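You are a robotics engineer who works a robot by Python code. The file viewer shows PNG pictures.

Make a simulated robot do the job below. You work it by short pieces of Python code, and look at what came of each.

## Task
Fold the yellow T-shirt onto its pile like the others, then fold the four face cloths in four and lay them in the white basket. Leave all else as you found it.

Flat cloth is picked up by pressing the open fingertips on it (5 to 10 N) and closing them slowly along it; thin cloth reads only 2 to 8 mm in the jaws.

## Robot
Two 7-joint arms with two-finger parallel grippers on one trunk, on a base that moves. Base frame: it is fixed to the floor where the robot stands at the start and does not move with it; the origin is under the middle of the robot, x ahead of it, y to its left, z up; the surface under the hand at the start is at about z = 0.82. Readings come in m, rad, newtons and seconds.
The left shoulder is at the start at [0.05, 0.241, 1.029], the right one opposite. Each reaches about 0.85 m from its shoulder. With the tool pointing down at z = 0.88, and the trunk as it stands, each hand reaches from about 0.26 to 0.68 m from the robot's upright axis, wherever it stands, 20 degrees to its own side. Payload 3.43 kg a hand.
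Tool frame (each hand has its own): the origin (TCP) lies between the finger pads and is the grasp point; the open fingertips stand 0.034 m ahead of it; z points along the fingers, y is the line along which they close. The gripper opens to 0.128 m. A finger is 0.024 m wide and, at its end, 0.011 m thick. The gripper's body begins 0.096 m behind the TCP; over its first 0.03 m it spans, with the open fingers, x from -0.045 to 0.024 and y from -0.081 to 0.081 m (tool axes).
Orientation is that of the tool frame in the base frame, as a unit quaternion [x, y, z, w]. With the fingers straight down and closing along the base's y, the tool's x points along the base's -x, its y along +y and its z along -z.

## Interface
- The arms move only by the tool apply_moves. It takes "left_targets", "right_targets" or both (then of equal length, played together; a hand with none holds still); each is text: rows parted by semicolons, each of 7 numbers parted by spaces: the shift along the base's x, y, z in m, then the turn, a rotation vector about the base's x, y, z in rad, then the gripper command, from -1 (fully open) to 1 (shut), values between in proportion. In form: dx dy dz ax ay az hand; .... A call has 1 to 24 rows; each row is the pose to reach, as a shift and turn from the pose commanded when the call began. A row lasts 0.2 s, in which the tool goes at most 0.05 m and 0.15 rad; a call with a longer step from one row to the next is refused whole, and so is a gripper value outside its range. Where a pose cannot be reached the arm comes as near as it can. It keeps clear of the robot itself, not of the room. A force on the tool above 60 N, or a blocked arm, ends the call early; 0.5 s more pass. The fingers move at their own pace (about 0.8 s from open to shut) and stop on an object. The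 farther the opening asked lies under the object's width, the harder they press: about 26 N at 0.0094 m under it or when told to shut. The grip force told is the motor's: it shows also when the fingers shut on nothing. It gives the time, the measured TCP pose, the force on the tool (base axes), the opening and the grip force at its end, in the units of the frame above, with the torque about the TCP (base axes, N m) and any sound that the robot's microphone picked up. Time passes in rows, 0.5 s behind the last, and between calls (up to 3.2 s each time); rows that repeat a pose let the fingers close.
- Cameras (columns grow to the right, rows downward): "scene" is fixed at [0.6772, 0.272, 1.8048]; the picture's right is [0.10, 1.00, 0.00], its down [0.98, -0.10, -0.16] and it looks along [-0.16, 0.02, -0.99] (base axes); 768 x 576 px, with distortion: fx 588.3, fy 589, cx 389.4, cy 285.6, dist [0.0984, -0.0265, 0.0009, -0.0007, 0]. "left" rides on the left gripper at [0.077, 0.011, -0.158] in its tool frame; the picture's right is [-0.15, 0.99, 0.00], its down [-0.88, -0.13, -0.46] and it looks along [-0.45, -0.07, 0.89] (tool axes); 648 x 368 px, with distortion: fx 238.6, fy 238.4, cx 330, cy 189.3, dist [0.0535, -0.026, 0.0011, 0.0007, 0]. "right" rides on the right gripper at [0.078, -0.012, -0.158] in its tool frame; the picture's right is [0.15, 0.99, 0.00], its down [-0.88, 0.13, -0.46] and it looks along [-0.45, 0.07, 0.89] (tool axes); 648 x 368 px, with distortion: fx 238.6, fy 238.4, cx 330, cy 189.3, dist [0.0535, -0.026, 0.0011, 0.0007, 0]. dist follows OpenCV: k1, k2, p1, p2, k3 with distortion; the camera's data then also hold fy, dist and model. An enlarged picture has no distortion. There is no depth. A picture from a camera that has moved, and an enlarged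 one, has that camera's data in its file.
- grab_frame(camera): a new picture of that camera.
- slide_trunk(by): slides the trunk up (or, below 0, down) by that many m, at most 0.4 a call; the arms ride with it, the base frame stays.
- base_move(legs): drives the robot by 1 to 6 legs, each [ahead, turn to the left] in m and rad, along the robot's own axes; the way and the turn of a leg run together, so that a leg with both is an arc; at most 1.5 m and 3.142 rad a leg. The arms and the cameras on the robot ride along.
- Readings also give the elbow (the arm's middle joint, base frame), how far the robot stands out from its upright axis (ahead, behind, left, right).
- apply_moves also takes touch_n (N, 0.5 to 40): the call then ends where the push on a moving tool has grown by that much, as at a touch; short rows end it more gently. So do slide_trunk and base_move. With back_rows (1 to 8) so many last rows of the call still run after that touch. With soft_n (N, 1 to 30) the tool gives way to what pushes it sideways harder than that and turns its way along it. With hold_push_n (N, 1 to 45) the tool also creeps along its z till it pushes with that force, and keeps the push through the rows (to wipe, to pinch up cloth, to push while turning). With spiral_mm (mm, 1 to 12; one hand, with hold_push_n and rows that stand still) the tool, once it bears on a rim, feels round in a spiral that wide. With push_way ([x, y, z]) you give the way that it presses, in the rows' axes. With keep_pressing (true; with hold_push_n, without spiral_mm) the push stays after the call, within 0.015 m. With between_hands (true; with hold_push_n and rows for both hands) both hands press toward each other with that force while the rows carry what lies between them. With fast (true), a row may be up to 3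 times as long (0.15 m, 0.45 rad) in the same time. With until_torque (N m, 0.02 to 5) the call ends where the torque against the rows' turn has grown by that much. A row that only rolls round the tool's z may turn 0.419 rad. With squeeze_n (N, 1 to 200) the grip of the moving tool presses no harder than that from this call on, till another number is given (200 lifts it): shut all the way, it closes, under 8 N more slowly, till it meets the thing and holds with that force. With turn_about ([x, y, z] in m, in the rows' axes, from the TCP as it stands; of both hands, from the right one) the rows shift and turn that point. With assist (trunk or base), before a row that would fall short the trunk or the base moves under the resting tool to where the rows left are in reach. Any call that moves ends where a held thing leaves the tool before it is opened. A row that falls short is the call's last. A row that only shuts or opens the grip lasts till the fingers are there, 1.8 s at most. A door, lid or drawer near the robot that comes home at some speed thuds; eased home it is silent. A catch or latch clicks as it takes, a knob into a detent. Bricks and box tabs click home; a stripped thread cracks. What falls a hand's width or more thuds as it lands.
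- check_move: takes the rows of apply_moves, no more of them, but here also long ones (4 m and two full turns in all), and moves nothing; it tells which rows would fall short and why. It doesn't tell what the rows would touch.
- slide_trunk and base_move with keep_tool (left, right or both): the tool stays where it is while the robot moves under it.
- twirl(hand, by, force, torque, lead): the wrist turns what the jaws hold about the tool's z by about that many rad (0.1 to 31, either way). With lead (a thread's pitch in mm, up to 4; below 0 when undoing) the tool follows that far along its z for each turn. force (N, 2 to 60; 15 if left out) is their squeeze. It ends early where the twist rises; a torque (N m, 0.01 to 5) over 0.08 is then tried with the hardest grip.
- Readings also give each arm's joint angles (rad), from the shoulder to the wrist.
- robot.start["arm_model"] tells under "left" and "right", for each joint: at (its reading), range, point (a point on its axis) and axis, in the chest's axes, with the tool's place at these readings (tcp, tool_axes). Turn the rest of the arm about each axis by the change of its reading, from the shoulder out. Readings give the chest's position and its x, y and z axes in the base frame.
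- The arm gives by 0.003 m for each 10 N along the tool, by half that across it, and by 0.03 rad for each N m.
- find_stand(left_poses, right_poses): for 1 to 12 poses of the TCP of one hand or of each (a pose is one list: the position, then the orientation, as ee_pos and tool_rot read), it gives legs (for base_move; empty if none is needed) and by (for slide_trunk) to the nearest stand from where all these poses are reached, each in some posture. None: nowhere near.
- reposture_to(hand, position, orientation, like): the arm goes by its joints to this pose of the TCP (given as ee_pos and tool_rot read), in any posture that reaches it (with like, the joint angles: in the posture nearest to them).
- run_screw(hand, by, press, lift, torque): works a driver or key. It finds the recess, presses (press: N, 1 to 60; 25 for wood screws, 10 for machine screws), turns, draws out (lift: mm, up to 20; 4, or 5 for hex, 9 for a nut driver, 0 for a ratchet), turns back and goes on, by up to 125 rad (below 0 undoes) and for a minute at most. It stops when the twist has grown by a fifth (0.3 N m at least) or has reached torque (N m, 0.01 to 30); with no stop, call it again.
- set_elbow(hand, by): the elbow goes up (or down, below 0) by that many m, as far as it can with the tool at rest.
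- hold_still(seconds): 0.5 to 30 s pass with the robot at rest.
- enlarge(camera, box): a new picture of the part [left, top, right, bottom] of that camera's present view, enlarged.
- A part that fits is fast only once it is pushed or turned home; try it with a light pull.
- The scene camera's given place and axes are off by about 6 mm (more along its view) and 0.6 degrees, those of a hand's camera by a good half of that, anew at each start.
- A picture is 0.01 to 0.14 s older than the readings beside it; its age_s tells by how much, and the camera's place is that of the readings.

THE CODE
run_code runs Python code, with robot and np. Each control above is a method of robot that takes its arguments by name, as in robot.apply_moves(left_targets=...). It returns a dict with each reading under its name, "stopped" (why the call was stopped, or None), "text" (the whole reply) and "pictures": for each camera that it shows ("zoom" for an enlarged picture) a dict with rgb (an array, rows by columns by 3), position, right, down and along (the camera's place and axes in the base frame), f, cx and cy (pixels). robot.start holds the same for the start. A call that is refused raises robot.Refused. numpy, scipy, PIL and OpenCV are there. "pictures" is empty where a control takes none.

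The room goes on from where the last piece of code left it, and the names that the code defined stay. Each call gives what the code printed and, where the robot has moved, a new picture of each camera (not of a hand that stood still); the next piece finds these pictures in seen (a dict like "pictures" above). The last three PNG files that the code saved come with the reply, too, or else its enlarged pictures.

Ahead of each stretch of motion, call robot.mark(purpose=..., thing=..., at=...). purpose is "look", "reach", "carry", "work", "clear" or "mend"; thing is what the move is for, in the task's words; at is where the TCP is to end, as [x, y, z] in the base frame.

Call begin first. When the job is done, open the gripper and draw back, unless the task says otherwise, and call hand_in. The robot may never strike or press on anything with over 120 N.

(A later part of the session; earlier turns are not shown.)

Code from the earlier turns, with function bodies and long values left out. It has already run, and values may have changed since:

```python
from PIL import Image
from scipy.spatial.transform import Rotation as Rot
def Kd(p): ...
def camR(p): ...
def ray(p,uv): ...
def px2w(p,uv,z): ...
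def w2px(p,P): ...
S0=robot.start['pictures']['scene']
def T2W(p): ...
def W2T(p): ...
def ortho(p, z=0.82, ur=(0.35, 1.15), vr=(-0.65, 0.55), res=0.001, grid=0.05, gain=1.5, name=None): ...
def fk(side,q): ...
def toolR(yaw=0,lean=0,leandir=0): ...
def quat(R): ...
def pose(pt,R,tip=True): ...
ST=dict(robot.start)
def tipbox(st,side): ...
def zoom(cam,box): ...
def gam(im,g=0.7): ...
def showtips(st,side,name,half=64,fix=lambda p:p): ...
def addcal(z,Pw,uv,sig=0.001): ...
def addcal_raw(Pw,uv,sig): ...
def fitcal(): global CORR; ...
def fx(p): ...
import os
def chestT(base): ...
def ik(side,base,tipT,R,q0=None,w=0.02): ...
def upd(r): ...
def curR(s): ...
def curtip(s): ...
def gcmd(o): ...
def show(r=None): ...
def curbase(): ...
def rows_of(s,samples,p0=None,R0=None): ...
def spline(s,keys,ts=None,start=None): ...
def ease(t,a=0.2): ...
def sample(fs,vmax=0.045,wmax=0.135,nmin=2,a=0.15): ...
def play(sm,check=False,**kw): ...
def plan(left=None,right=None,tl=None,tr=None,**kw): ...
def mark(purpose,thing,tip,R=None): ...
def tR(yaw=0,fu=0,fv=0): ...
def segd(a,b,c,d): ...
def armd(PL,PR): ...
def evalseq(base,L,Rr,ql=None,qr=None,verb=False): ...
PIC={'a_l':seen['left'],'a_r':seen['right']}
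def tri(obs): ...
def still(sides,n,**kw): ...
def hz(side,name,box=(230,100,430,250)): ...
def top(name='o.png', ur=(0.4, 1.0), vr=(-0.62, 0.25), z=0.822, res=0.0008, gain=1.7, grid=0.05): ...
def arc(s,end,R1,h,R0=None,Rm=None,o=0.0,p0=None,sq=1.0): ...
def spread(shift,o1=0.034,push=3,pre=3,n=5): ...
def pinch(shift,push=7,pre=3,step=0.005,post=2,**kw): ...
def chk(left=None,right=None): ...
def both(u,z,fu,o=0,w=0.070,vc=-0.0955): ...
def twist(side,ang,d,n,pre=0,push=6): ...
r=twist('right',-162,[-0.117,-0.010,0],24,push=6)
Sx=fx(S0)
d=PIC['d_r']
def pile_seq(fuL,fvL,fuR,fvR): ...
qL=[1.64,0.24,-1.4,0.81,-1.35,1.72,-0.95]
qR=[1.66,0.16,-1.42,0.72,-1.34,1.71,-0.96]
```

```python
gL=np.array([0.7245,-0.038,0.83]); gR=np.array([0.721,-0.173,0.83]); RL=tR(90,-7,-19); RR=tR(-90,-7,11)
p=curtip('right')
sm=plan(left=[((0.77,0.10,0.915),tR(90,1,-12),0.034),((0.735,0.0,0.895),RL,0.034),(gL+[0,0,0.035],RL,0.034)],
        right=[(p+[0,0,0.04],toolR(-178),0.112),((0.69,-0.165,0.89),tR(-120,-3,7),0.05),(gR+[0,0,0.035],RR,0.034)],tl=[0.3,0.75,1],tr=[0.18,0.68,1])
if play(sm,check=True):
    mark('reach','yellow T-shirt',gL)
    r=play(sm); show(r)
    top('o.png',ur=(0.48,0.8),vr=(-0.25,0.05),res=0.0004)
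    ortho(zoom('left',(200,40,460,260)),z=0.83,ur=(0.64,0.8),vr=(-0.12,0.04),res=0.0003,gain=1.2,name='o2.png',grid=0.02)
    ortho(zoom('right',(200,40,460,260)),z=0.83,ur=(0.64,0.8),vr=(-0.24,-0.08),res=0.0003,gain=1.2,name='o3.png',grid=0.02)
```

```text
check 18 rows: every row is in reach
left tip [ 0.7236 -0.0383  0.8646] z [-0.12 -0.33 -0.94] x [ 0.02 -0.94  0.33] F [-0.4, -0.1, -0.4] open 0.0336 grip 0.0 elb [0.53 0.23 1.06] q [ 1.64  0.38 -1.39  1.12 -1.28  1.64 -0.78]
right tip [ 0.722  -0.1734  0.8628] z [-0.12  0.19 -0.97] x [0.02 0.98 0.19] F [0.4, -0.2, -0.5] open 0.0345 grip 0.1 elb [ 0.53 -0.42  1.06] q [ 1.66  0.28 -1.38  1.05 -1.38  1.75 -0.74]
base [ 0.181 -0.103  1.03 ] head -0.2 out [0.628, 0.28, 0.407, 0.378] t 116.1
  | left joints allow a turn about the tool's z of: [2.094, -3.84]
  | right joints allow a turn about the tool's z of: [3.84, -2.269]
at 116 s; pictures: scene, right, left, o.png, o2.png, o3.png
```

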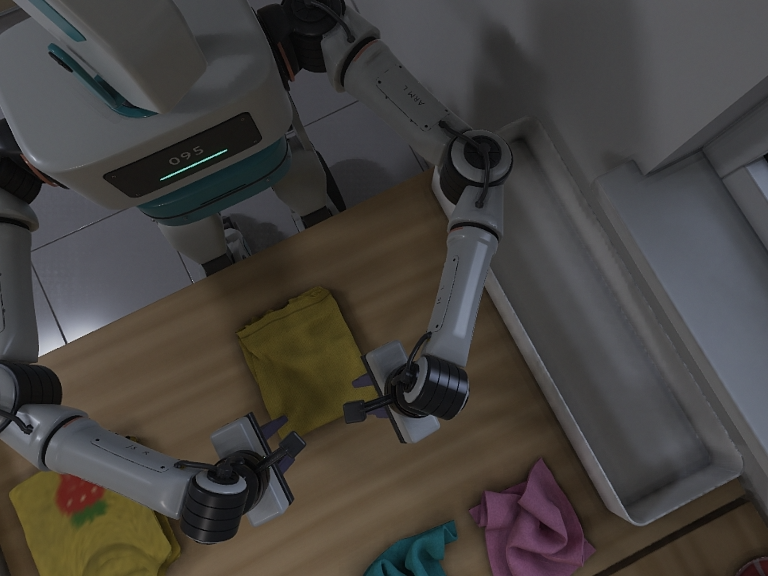

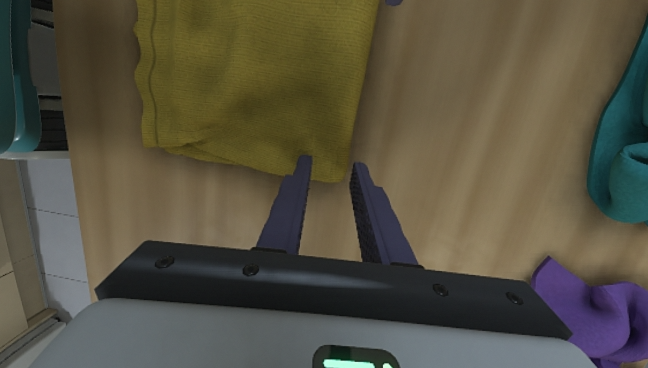

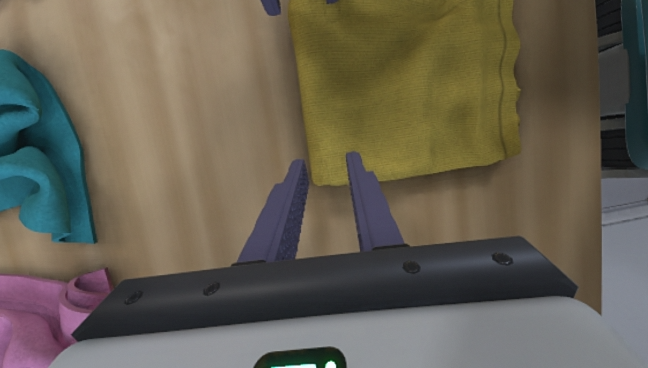

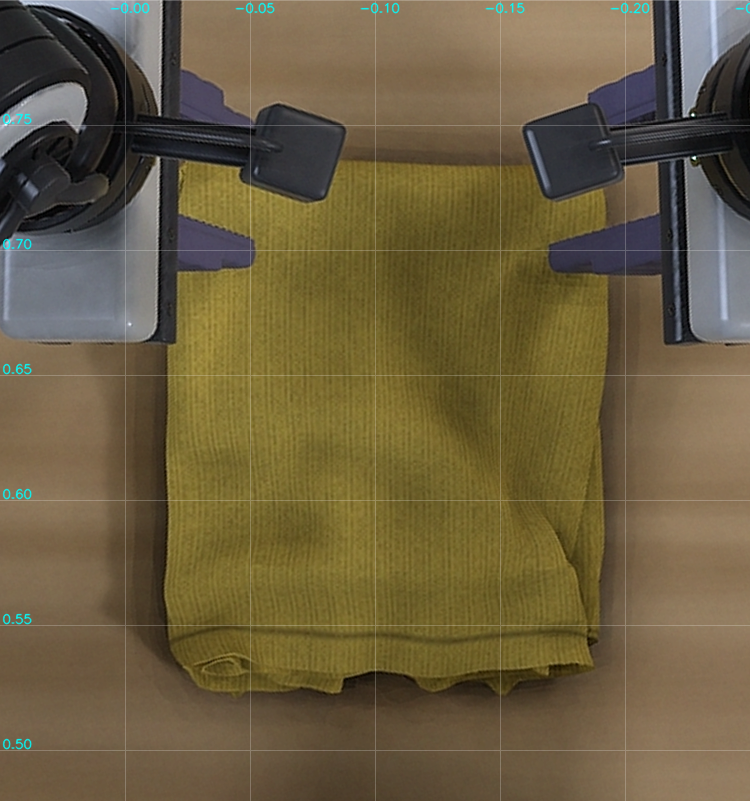

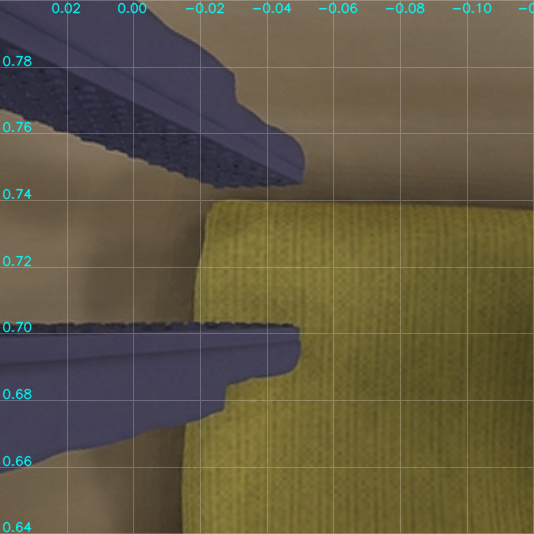

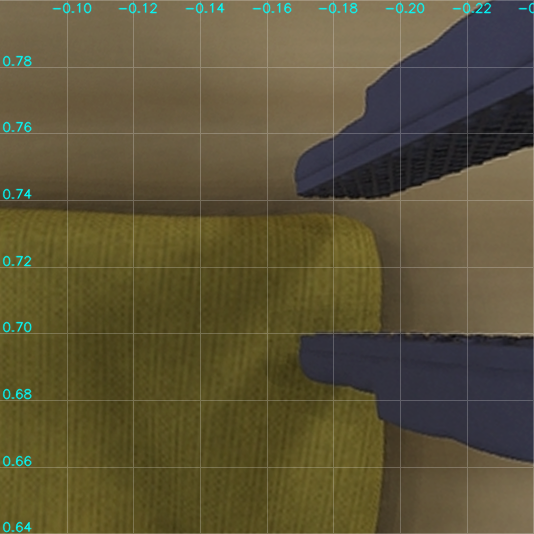

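```python
gL=np.array([0.726,-0.038,0.831]); gR=np.array([0.7235,-0.175,0.830])
sm=plan(left=[(gL+[0,0,0.018],RL,0.034),(gL,RL,0.034)],right=[(gR+[0,0,0.018],RR,0.034),(gR,RR,0.034)],vmax=0.012,nmin=4)
r=play(sm); show(r)
mark('work','yellow T-shirt',gL+[-0.012,0,0])
r=pinch({'left':[-0.012,0,0],'right':[-0.012,0,0]},pre=5,push=8,push_way=[0,0,-1]); show(r)
hz('left','a.png'); hz('right','b.png')
top('o.png',ur=(0.48,0.8),vr=(-0.25,0.05),res=0.0004)
```

```text
left tip [ 0.7255 -0.0356  0.8308] z [-0.12 -0.32 -0.94] x [ 0.02 -0.95  0.32] F [0.3, -0.2, 1.4] open 0.0339 grip 0.2 elb [0.52 0.24 1.04] q [ 1.59  0.38 -1.41  1.13 -1.31  1.59 -0.8 ]
right tip [ 0.7227 -0.1762  0.8307] z [-0.11  0.18 -0.98] x [0.01 0.98 0.18] F [0.4, 0.4, 1.6] open 0.0345 grip 0.0 elb [ 0.53 -0.42  1.04] q [ 1.6   0.3  -1.4   1.09 -1.41  1.69 -0.76]
base [ 0.18  -0.103  1.03 ] head -0.2 out [0.631, 0.28, 0.407, 0.384] t 117.3
  | left joints allow a turn about the tool's z of: [2.094, -3.84]
  | right joints allow a turn about the tool's z of: [3.84, -2.094]
left tip [ 0.7149 -0.0367  0.8283] z [-0.11 -0.32 -0.94] x [ 0.02 -0.95  0.32] F [1.9, 1.1, 7.4] open 0.0071 grip 12.3 elb [0.52 0.25 1.03] q [ 1.58  0.42 -1.41  1.21 -1.31  1.57 -0.76]
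right tip [ 0.7119 -0.1751  0.8258] z [-0.11  0.19 -0.97] x [0.01 0.98 0.19] F [2.1, 0.7, 7.6] open 0.0073 grip 9.8 elb [ 0.53 -0.43  1.04] q [ 1.59  0.34 -1.4   1.18 -1.41  1.68 -0.72]
base [ 0.181 -0.104  1.03 ] head -0.2 out [0.619, 0.28, 0.418, 0.395] t 120.5
  | left_mean force: [1.78, 0.02, 7.28]
  | right_mean force: [1.86, 1.06, 8.16]
  | left joints allow a turn about the tool's z of: [2.269, -3.84]
  | right joints allow a turn about the tool's z of: [3.665, -2.269]
at 121 s; pictures: scene, right, left, a.png, b.png, o.png
```

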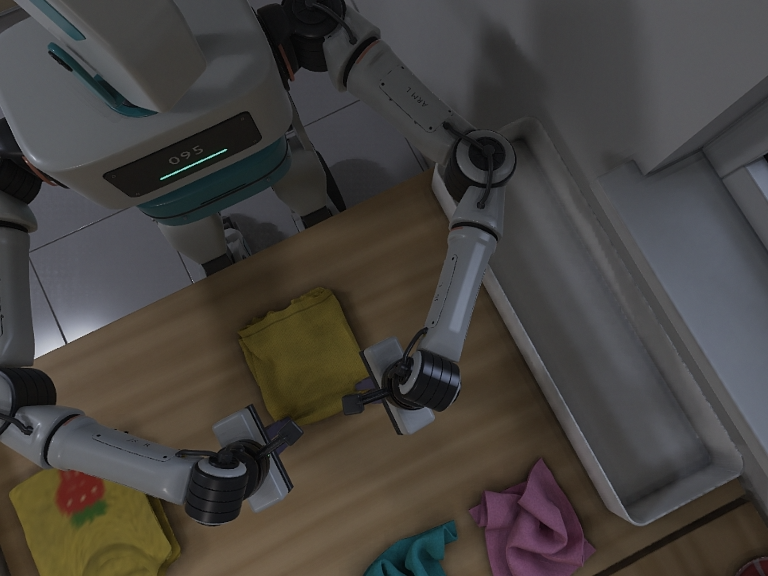

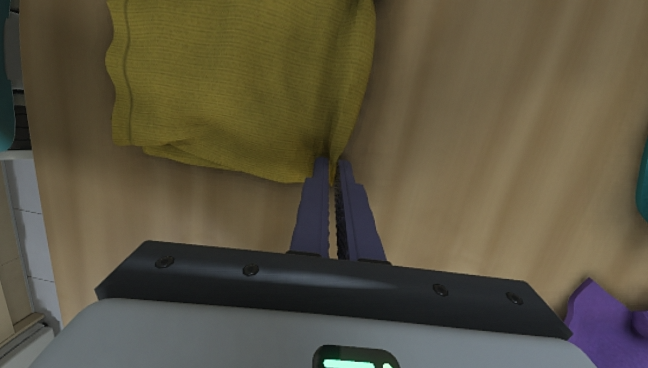

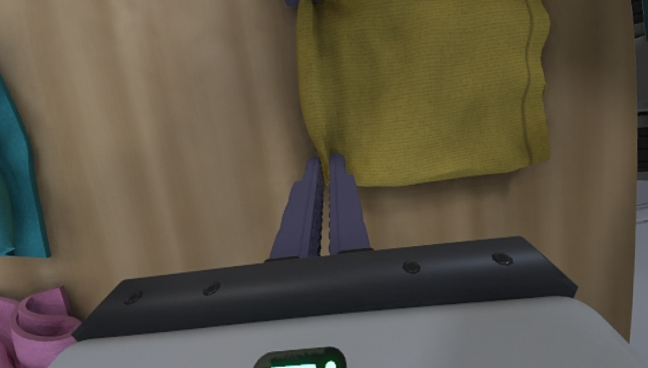

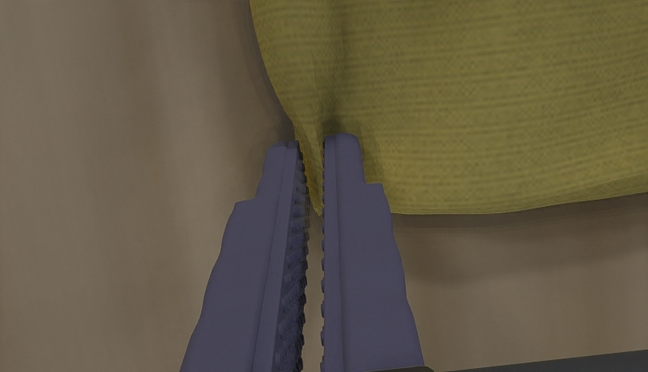

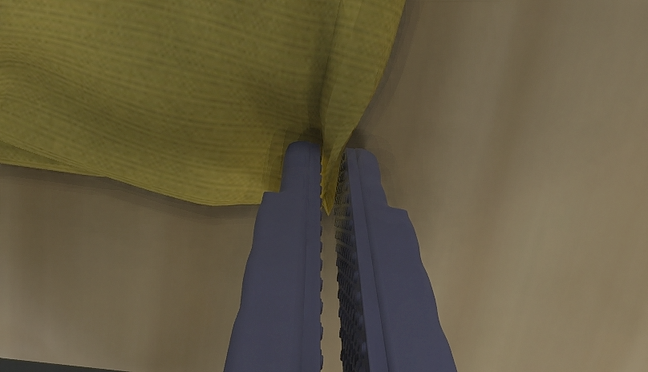

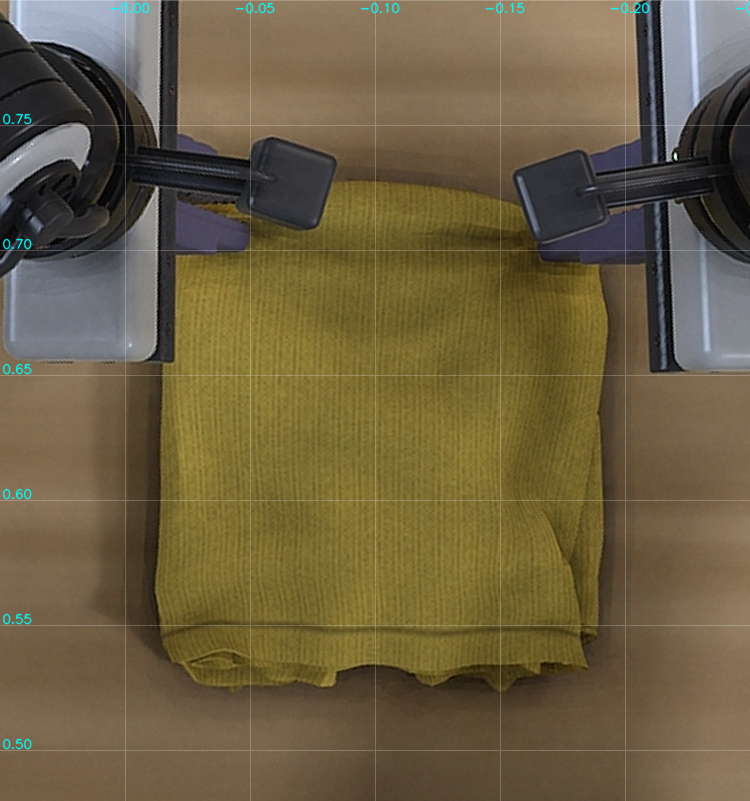

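```python
def two(u,v,z,fu,fvL,fvR,o=0,w=0.0705,yaw=0):
    Y=Rot.from_euler('z',yaw,degrees=True).as_matrix(); c=np.array([u,v,z]); d=Y@np.array([0,w,0])
    return (c+d,Y@tR(90,fu,fvL),o),(c-d,Y@tR(-90,fu,fvR),o)
def plan2(seq,ts=None,**kw): return plan(left=[a for a,b in seq],right=[b for a,b in seq],tl=ts,tr=ts,**kw)
seq=[two(0.70,-0.106,0.88,-2,-19,11),two(0.655,-0.106,0.95,8,-20,10),two(0.62,-0.106,1.0,16,-21,9)]
sm=plan2(seq,vmax=0.025)
if play(sm,check=True):
    mark('carry','yellow T-shirt',(0.615,-0.41,0.89))
    r=play(sm); show(r)
    if not r['stopped']:
        r=upd(robot.slide_trunk(by=0.1)); show(r)
```

```text
check 11 rows: every row is in reach
left tip [ 0.6192 -0.0346  0.9965] z [ 0.25 -0.34 -0.91] x [-0.05 -0.94  0.34] F [-0.4, -0.8, 0.5] open 0.0063 grip 10.4 elb [0.47 0.32 1.11] q [ 1.87  0.68 -1.22  1.88 -1.32  1.58 -0.27]
right tip [ 0.6208 -0.1782  0.9984] z [ 0.26  0.15 -0.95] x [-0.02  0.99  0.15] F [-0.1, 0.9, -0.1] open 0.0069 grip 8.5 elb [ 0.49 -0.49  1.13] q [ 1.91  0.52 -1.23  1.8  -1.38  1.78 -0.23]
base [ 0.181 -0.103  1.03 ] head -0.2 out [0.47, 0.28, 0.487, 0.445] t 123.2
  | left joints allow a turn about the tool's z of: [2.793, -3.316]
  | right joints allow a turn about the tool's z of: [3.316, -2.793]
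left tip [ 0.6189 -0.036   1.0948] z [ 0.24 -0.34 -0.91] x [-0.05 -0.94  0.34] F [0.3, -0.7, -0.6] open 0.0063 grip 10.9 elb [0.47 0.32 1.21] q [ 1.88  0.68 -1.24  1.88 -1.31  1.57 -0.28]
right tip [ 0.6205 -0.1785  1.0964] z [ 0.26  0.15 -0.95] x [-0.02  0.99  0.15] F [-0.5, 1.5, -1.4] open 0.0069 grip 8.5 elb [ 0.48 -0.48  1.23] q [ 1.92  0.52 -1.24  1.8  -1.38  1.77 -0.23]
base [ 0.18  -0.103  1.128] head -0.2 out [0.471, 0.28, 0.487, 0.445] t 125.0
at 125 s; pictures: scene, right, left
```

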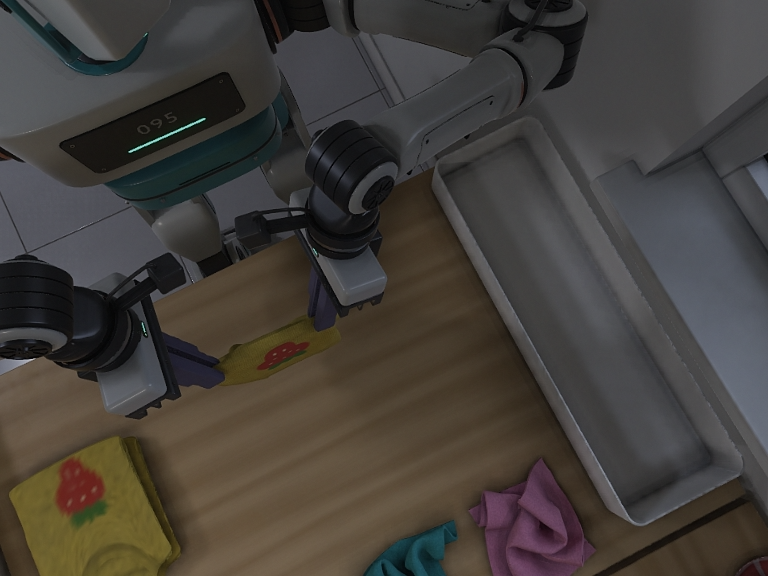

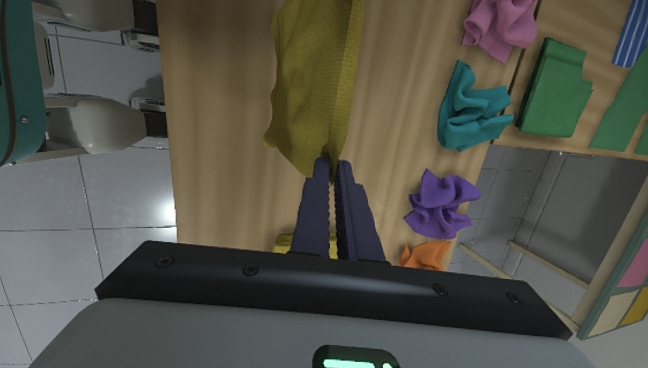

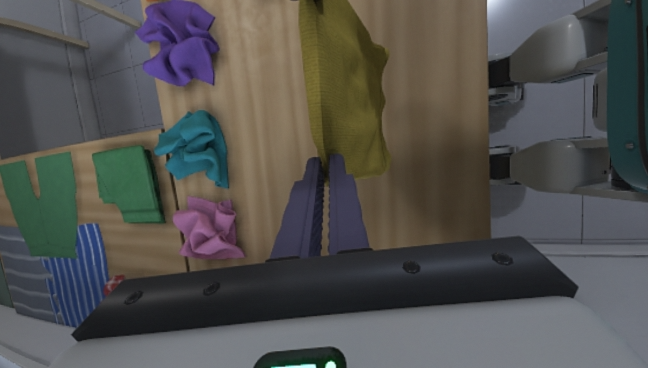

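```python
PIC['f_l']=seen['left']; PIC['f_r']=seen['right']
r=upd(robot.base_move(legs=[[0.032,-0.384]])); show(r)
vp=-0.480
seqA=[two(0.74,-0.39,1.10,28,-27,7,yaw=-9),two(0.845,vp,1.085,37,-29,6),two(0.845,vp,1.04,37,-29,6)]
seqB=[two(0.785,vp,1.04,36,-28,6),two(0.70,vp,0.96,38,-27,7),two(0.635,vp,0.895,42,-27,7)]
sm=plan2(seqA+seqB); play(sm,check=True)
```

```text
left tip [ 0.6413 -0.2106  1.0957] z [ 0.1  -0.41 -0.91] x [-0.4  -0.85  0.34] F [-0.1, -0.7, 0.0] open 0.0062 grip 10.5 elb [0.64 0.17 1.21] q [ 1.88  0.68 -1.23  1.88 -1.31  1.57 -0.28]
right tip [ 0.5917 -0.3423  1.0959] z [ 0.3   0.04 -0.95] x [0.35 0.92 0.15] F [0.1, 0.3, -0.1] open 0.0067 grip 8.4 elb [ 0.35 -0.58  1.23] q [ 1.92  0.52 -1.24  1.8  -1.38  1.77 -0.22]
base [ 0.21 -0.11  1.13] head -22.0 out [0.47, 0.28, 0.487, 0.445] t 127.5
check 22 rows: every row is in reach
at 128 s; pictures: scene, right, left
```

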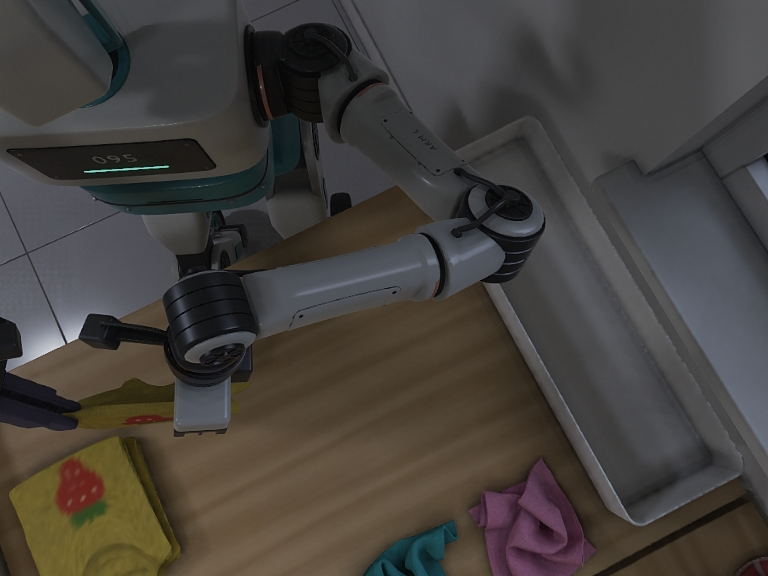

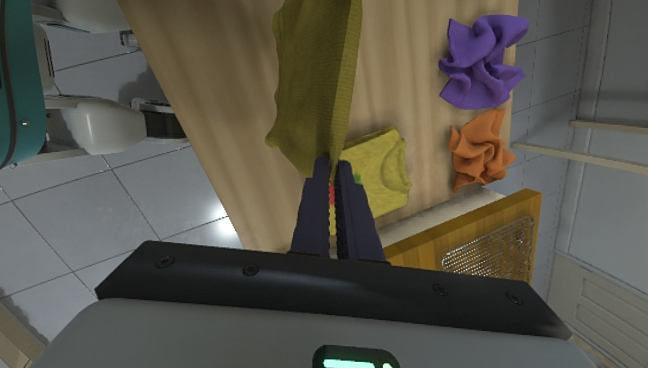

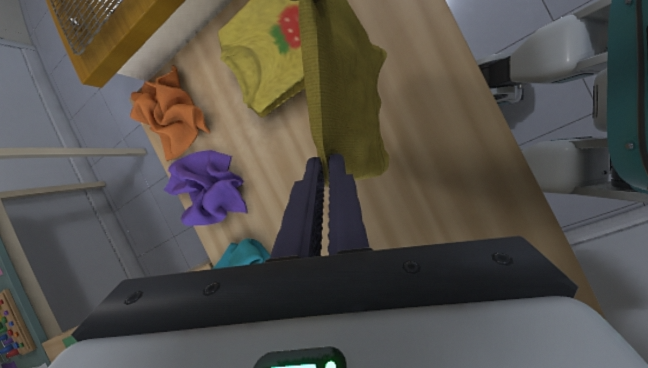

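```python
PIC['g_l']=seen['left']; PIC['g_r']=seen['right']
vp=-0.482
seqA=[two(0.74,-0.39,1.10,28,-27,7,yaw=-9),two(0.84,vp,1.085,37,-29,6),two(0.845,vp,1.035,37,-29,6)]
sm=plan2(seqA,vmax=0.03)
if play(sm,check=True):
    r=play(sm); show(r)
    hz('left','a.png',(220,0,560,250)); hz('right','b.png',(120,0,460,250))
```

```text
check 19 rows: every row is in reach
left tip [ 0.8465 -0.4124  1.0334] z [ 0.55 -0.4  -0.73] x [-0.13 -0.91  0.4 ] F [-0.1, -1.1, -0.6] open 0.0064 grip 9.6 elb [ 0.63 -0.01  1.19] q [ 1.76  0.09 -1.53  1.1  -1.97  1.18 -0.09]
right tip [ 0.8436 -0.5524  1.034 ] z [ 0.6   0.08 -0.8 ] x [-0.02  1.    0.09] F [0.4, 0.3, -0.5] open 0.0066 grip 8.4 elb [ 0.4  -0.56  1.16] q [ 1.66  0.41 -1.26  0.82 -1.67  1.24 -1.56]
base [ 0.21 -0.11  1.13] head -22.0 out [0.769, 0.28, 0.31, 0.414] t 133.0
  | left joints allow a turn about the tool's z of: [2.967, -3.491]
  | right joints allow a turn about the tool's z of: [4.538, -1.396]
at 133 s; pictures: scene, right, left, a.png, b.png
```

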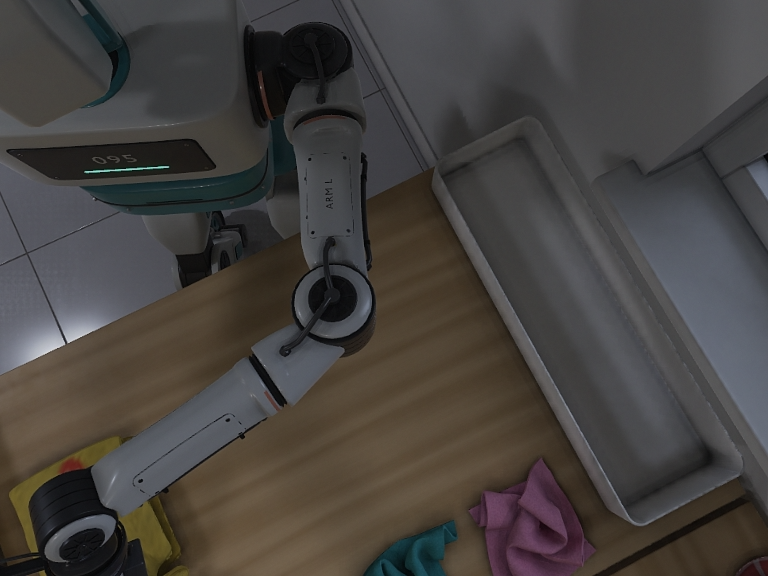

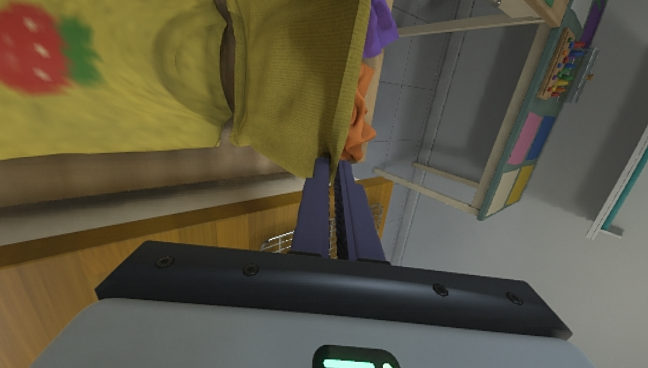

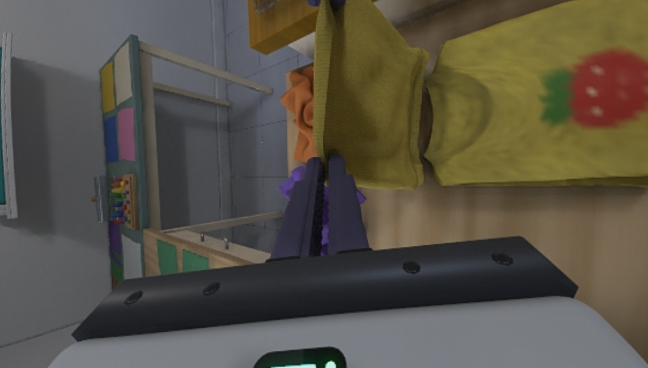

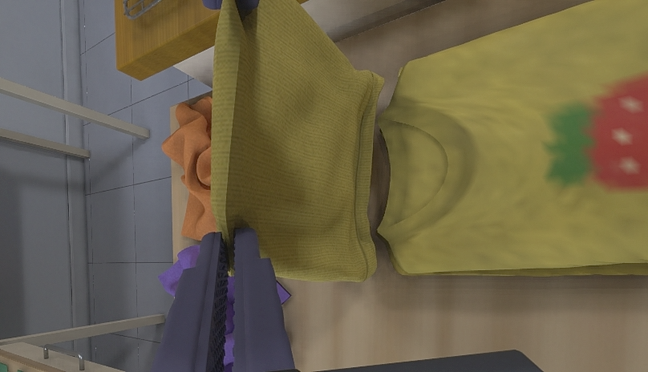

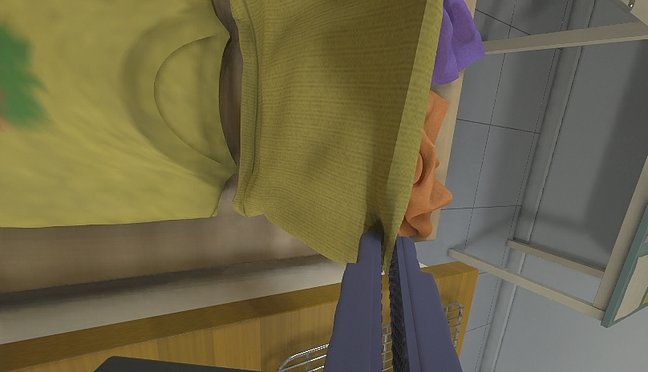

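```python
Lp,Rp=seen['left'],seen['right']
print('bottom R',tri([(Lp,(429,53)),(Rp,(231,142))]))
print('pile shoulder R',tri([(Lp,(443,43)),(Rp,(219,144))]))
print('pile collar',tri([(Lp,(467,103)),(Rp,(191,62))]))
print('pile leaf',tri([(Lp,(541,112)),(Rp,(103,68))]))
print('pile neck R',tri([(Lp,(427,78)),(Rp,(230,115))]))
```

```text
bottom R [ 0.8164876  -0.56943257  0.8484399 ]
pile shoulder R [ 0.79545438 -0.56671313  0.86898381]
pile collar [ 0.7646339  -0.48026214  0.9075952 ]
pile leaf [ 0.6943449  -0.49739936  0.70914532]
pile neck R [ 0.81380553 -0.53224003  0.86185348]
at 133 s; pictures: none, as the robot has not moved
```

```python
seqB=[two(0.805,vp,1.028,36,-28,6),two(0.765,vp,1.022,36,-28,6),two(0.70,vp,0.963,39,-27,7),two(0.632,vp,0.899,43,-27,7)]
sm=plan2(seqB,vmax=0.02)
if play(sm,check=True):
    r=play(sm); show(r)
    hz('left','a.png',(60,0,400,250)); hz('right','b.png',(280,0,620,250))
    top('o.png',z=0.885,ur=(0.52,0.88),vr=(-0.65,-0.3),res=0.0005)
```

```text
check 17 rows: every row is in reach
left tip [ 0.6315 -0.4088  0.8994] z [ 0.64 -0.35 -0.68] x [-0.13 -0.93  0.36] F [-0.1, -0.9, 0.3] open 0.0063 grip 10.3 elb [ 0.61 -0.06  1.15] q [ 1.66 -0.1  -1.78  1.72 -2.33  1.5   0.76]
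right tip [ 0.6321 -0.5544  0.899 ] z [ 0.68  0.09 -0.73] x [-0.04  1.    0.08] F [-0.4, 1.3, -0.1] open 0.0066 grip 7.7 elb [ 0.16 -0.66  1.1 ] q [ 1.23  1.26 -1.29  2.   -1.88  0.84 -1.15]
base [ 0.21 -0.11  1.13] head -22.0 out [0.572, 0.28, 0.296, 0.596] t 137.5
  | left joints allow a turn about the tool's z of: [2.269, -2.618]
  | right joints allow a turn about the tool's z of: [4.189, -1.745]
at 138 s; pictures: scene, right, left, a.png, b.png, o.png
```

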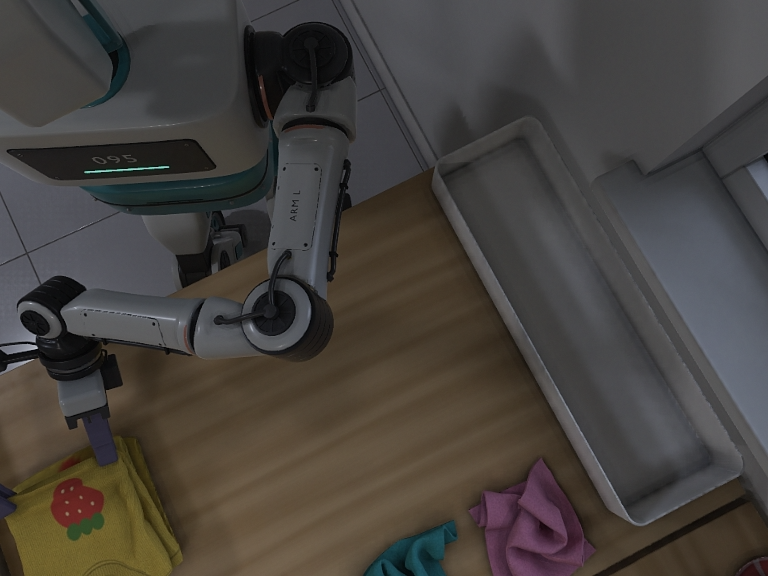

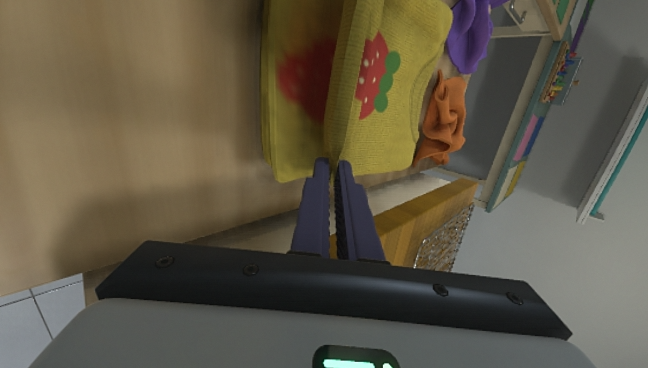

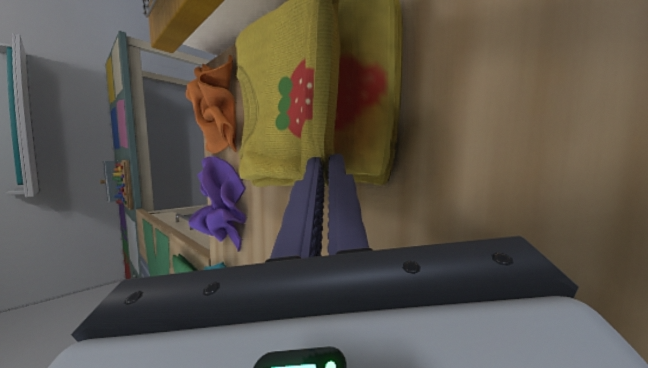

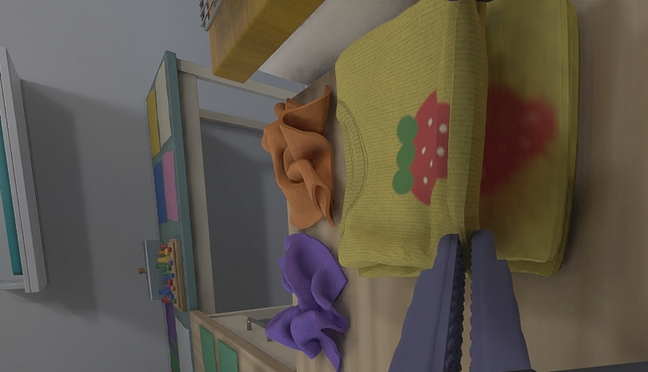

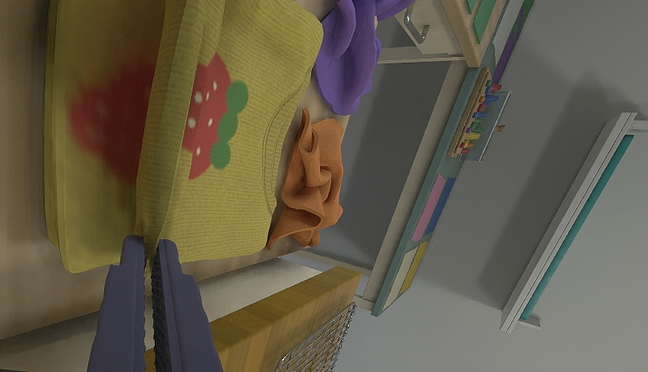

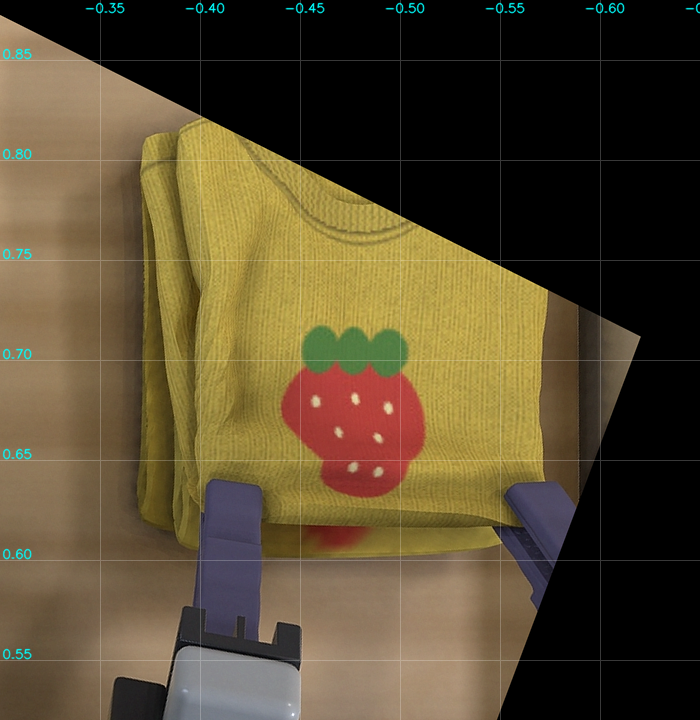

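```python
vp=-0.483
sm=plan2([two(0.622,vp,0.893,44,-25,8),two(0.613,vp,0.887,45,-24,8)],vmax=0.008,nmin=4)
if play(sm,check=True):
    r=play(sm); show(r)
    seq=[two(0.6135,vp,0.889,45,-24,8,0.024),two(0.613,vp,0.890,45,-24,8,0.024),two(0.585,vp,0.905,42,-24,8,0.024,w=0.074),two(0.555,vp+0.02,0.95,30,-22,8,0.024,w=0.085)]
    sm=plan2(seq,ts=[0.1,0.35,0.65,1],nmin=10,a=0.05)
    if play(sm,check=True):
        mark('clear','yellow T-shirt',seq[-1][0][0])
        r=play(sm); show(r)
        hz('left','a.png',(60,0,400,250)); hz('right','b.png',(280,0,620,250))
        top('o.png',z=0.88,ur=(0.52,0.88),vr=(-0.65,-0.3),res=0.0005)
```

```text
check 4 rows: every row is in reach
left tip [ 0.6112 -0.4137  0.8876] z [ 0.68 -0.3  -0.67] x [-0.13 -0.95  0.3 ] F [1.1, -0.2, 0.2] open 0.0063 grip 9.8 elb [ 0.6  -0.09  1.14] q [ 1.65 -0.21 -1.82  1.66 -2.32  1.57  0.78]
right tip [ 0.6136 -0.5514  0.89  ] z [ 0.7   0.1  -0.71] x [-0.04  0.99  0.1 ] F [0.1, -0.4, -0.1] open 0.0066 grip 7.9 elb [ 0.13 -0.66  1.1 ] q [ 1.18  1.33 -1.3   2.06 -1.9   0.75 -1.14]
base [ 0.21 -0.11  1.13] head -22.0 out [0.554, 0.28, 0.301, 0.603] t 138.8
  | left joints allow a turn about the tool's z of: [1.396, -2.618]
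  | right joints allow a turn about the tool's z of: [4.189, -1.92]
check 10 rows: every row is in reach
left tip [ 0.5555 -0.3773  0.9489] z [ 0.47 -0.33 -0.82] x [-0.09 -0.94  0.33] F [-0.1, -0.1, 0.2] open 0.0242 grip 0.2 elb [ 0.62 -0.05  1.17] q [ 1.7  -0.05 -1.53  1.87 -2.04  1.63  0.73]
right tip [ 0.5549 -0.5478  0.9478] z [ 0.5   0.12 -0.86] x [-0.04  0.99  0.12] F [0.3, -0.2, -0.2] open 0.0247 grip 0.1 elb [ 0.13 -0.66  1.12] q [ 1.43  1.34 -1.23  2.07 -1.56  1.22 -1.23]
base [ 0.21 -0.11  1.13] head -22.0 out [0.508, 0.28, 0.294, 0.604] t 141.3
  | left joints allow a turn about the tool's z of: [3.84, -2.443]
  | right joints allow a turn about the tool's z of: [4.189, -1.745]
at 141 s; pictures: scene, right, left, a.png, b.png, o.png
```

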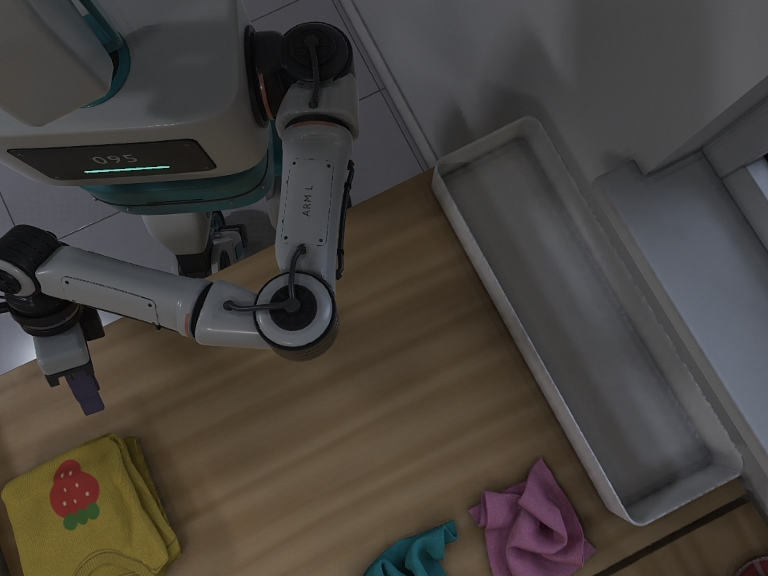

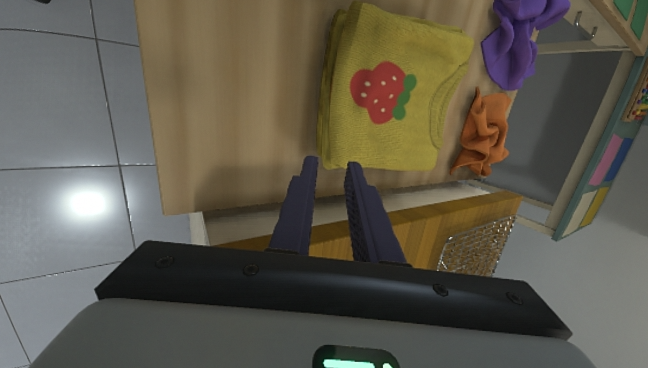

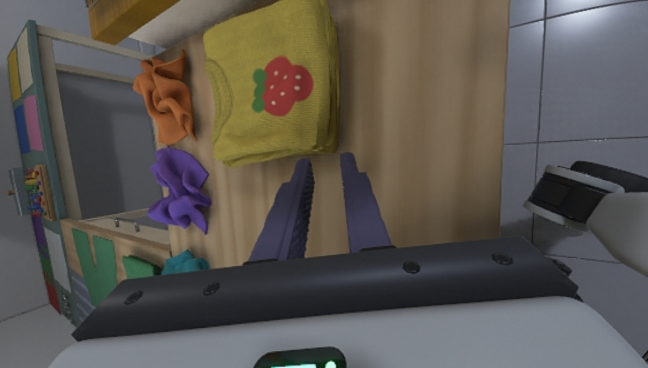

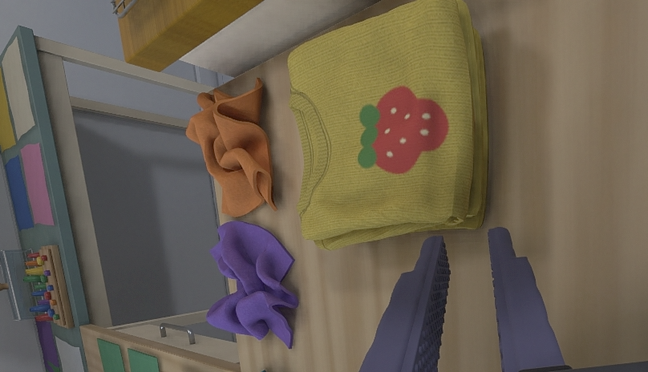

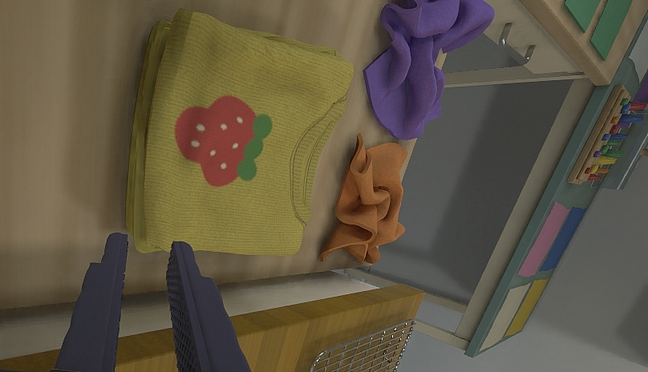

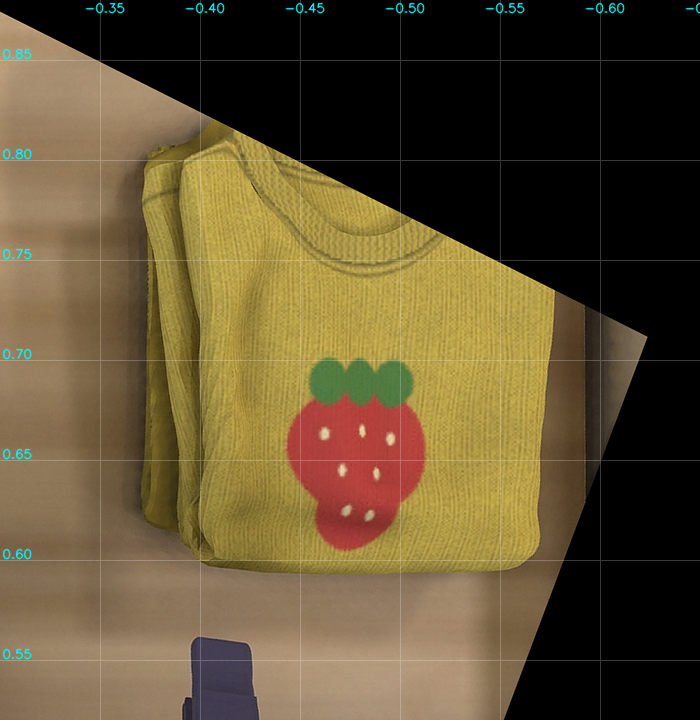

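```python
PIC['h_l']=seen['left']; PIC['h_r']=seen['right']
ims=[]
for k in ('f_l','f_r','g_l','g_r'):
    ortho(PIC[k],z=0.825,ur=(0.9,1.17),vr=(-0.66,0.22),res=0.0007,gain=1.3,name='t.png'); ims.append(np.array(Image.open('t.png')))
os.remove('t.png')
Image.fromarray(np.vstack(ims[:2])).save('o.png'); Image.fromarray(np.vstack(ims[2:])).save('o2.png')
top('o3.png',ur=(0.9,1.14),vr=(-0.2,0.22),res=0.0004,gain=2.0,grid=0.02)
```

```text
at 141 s; pictures: o.png, o2.png, o3.png
```

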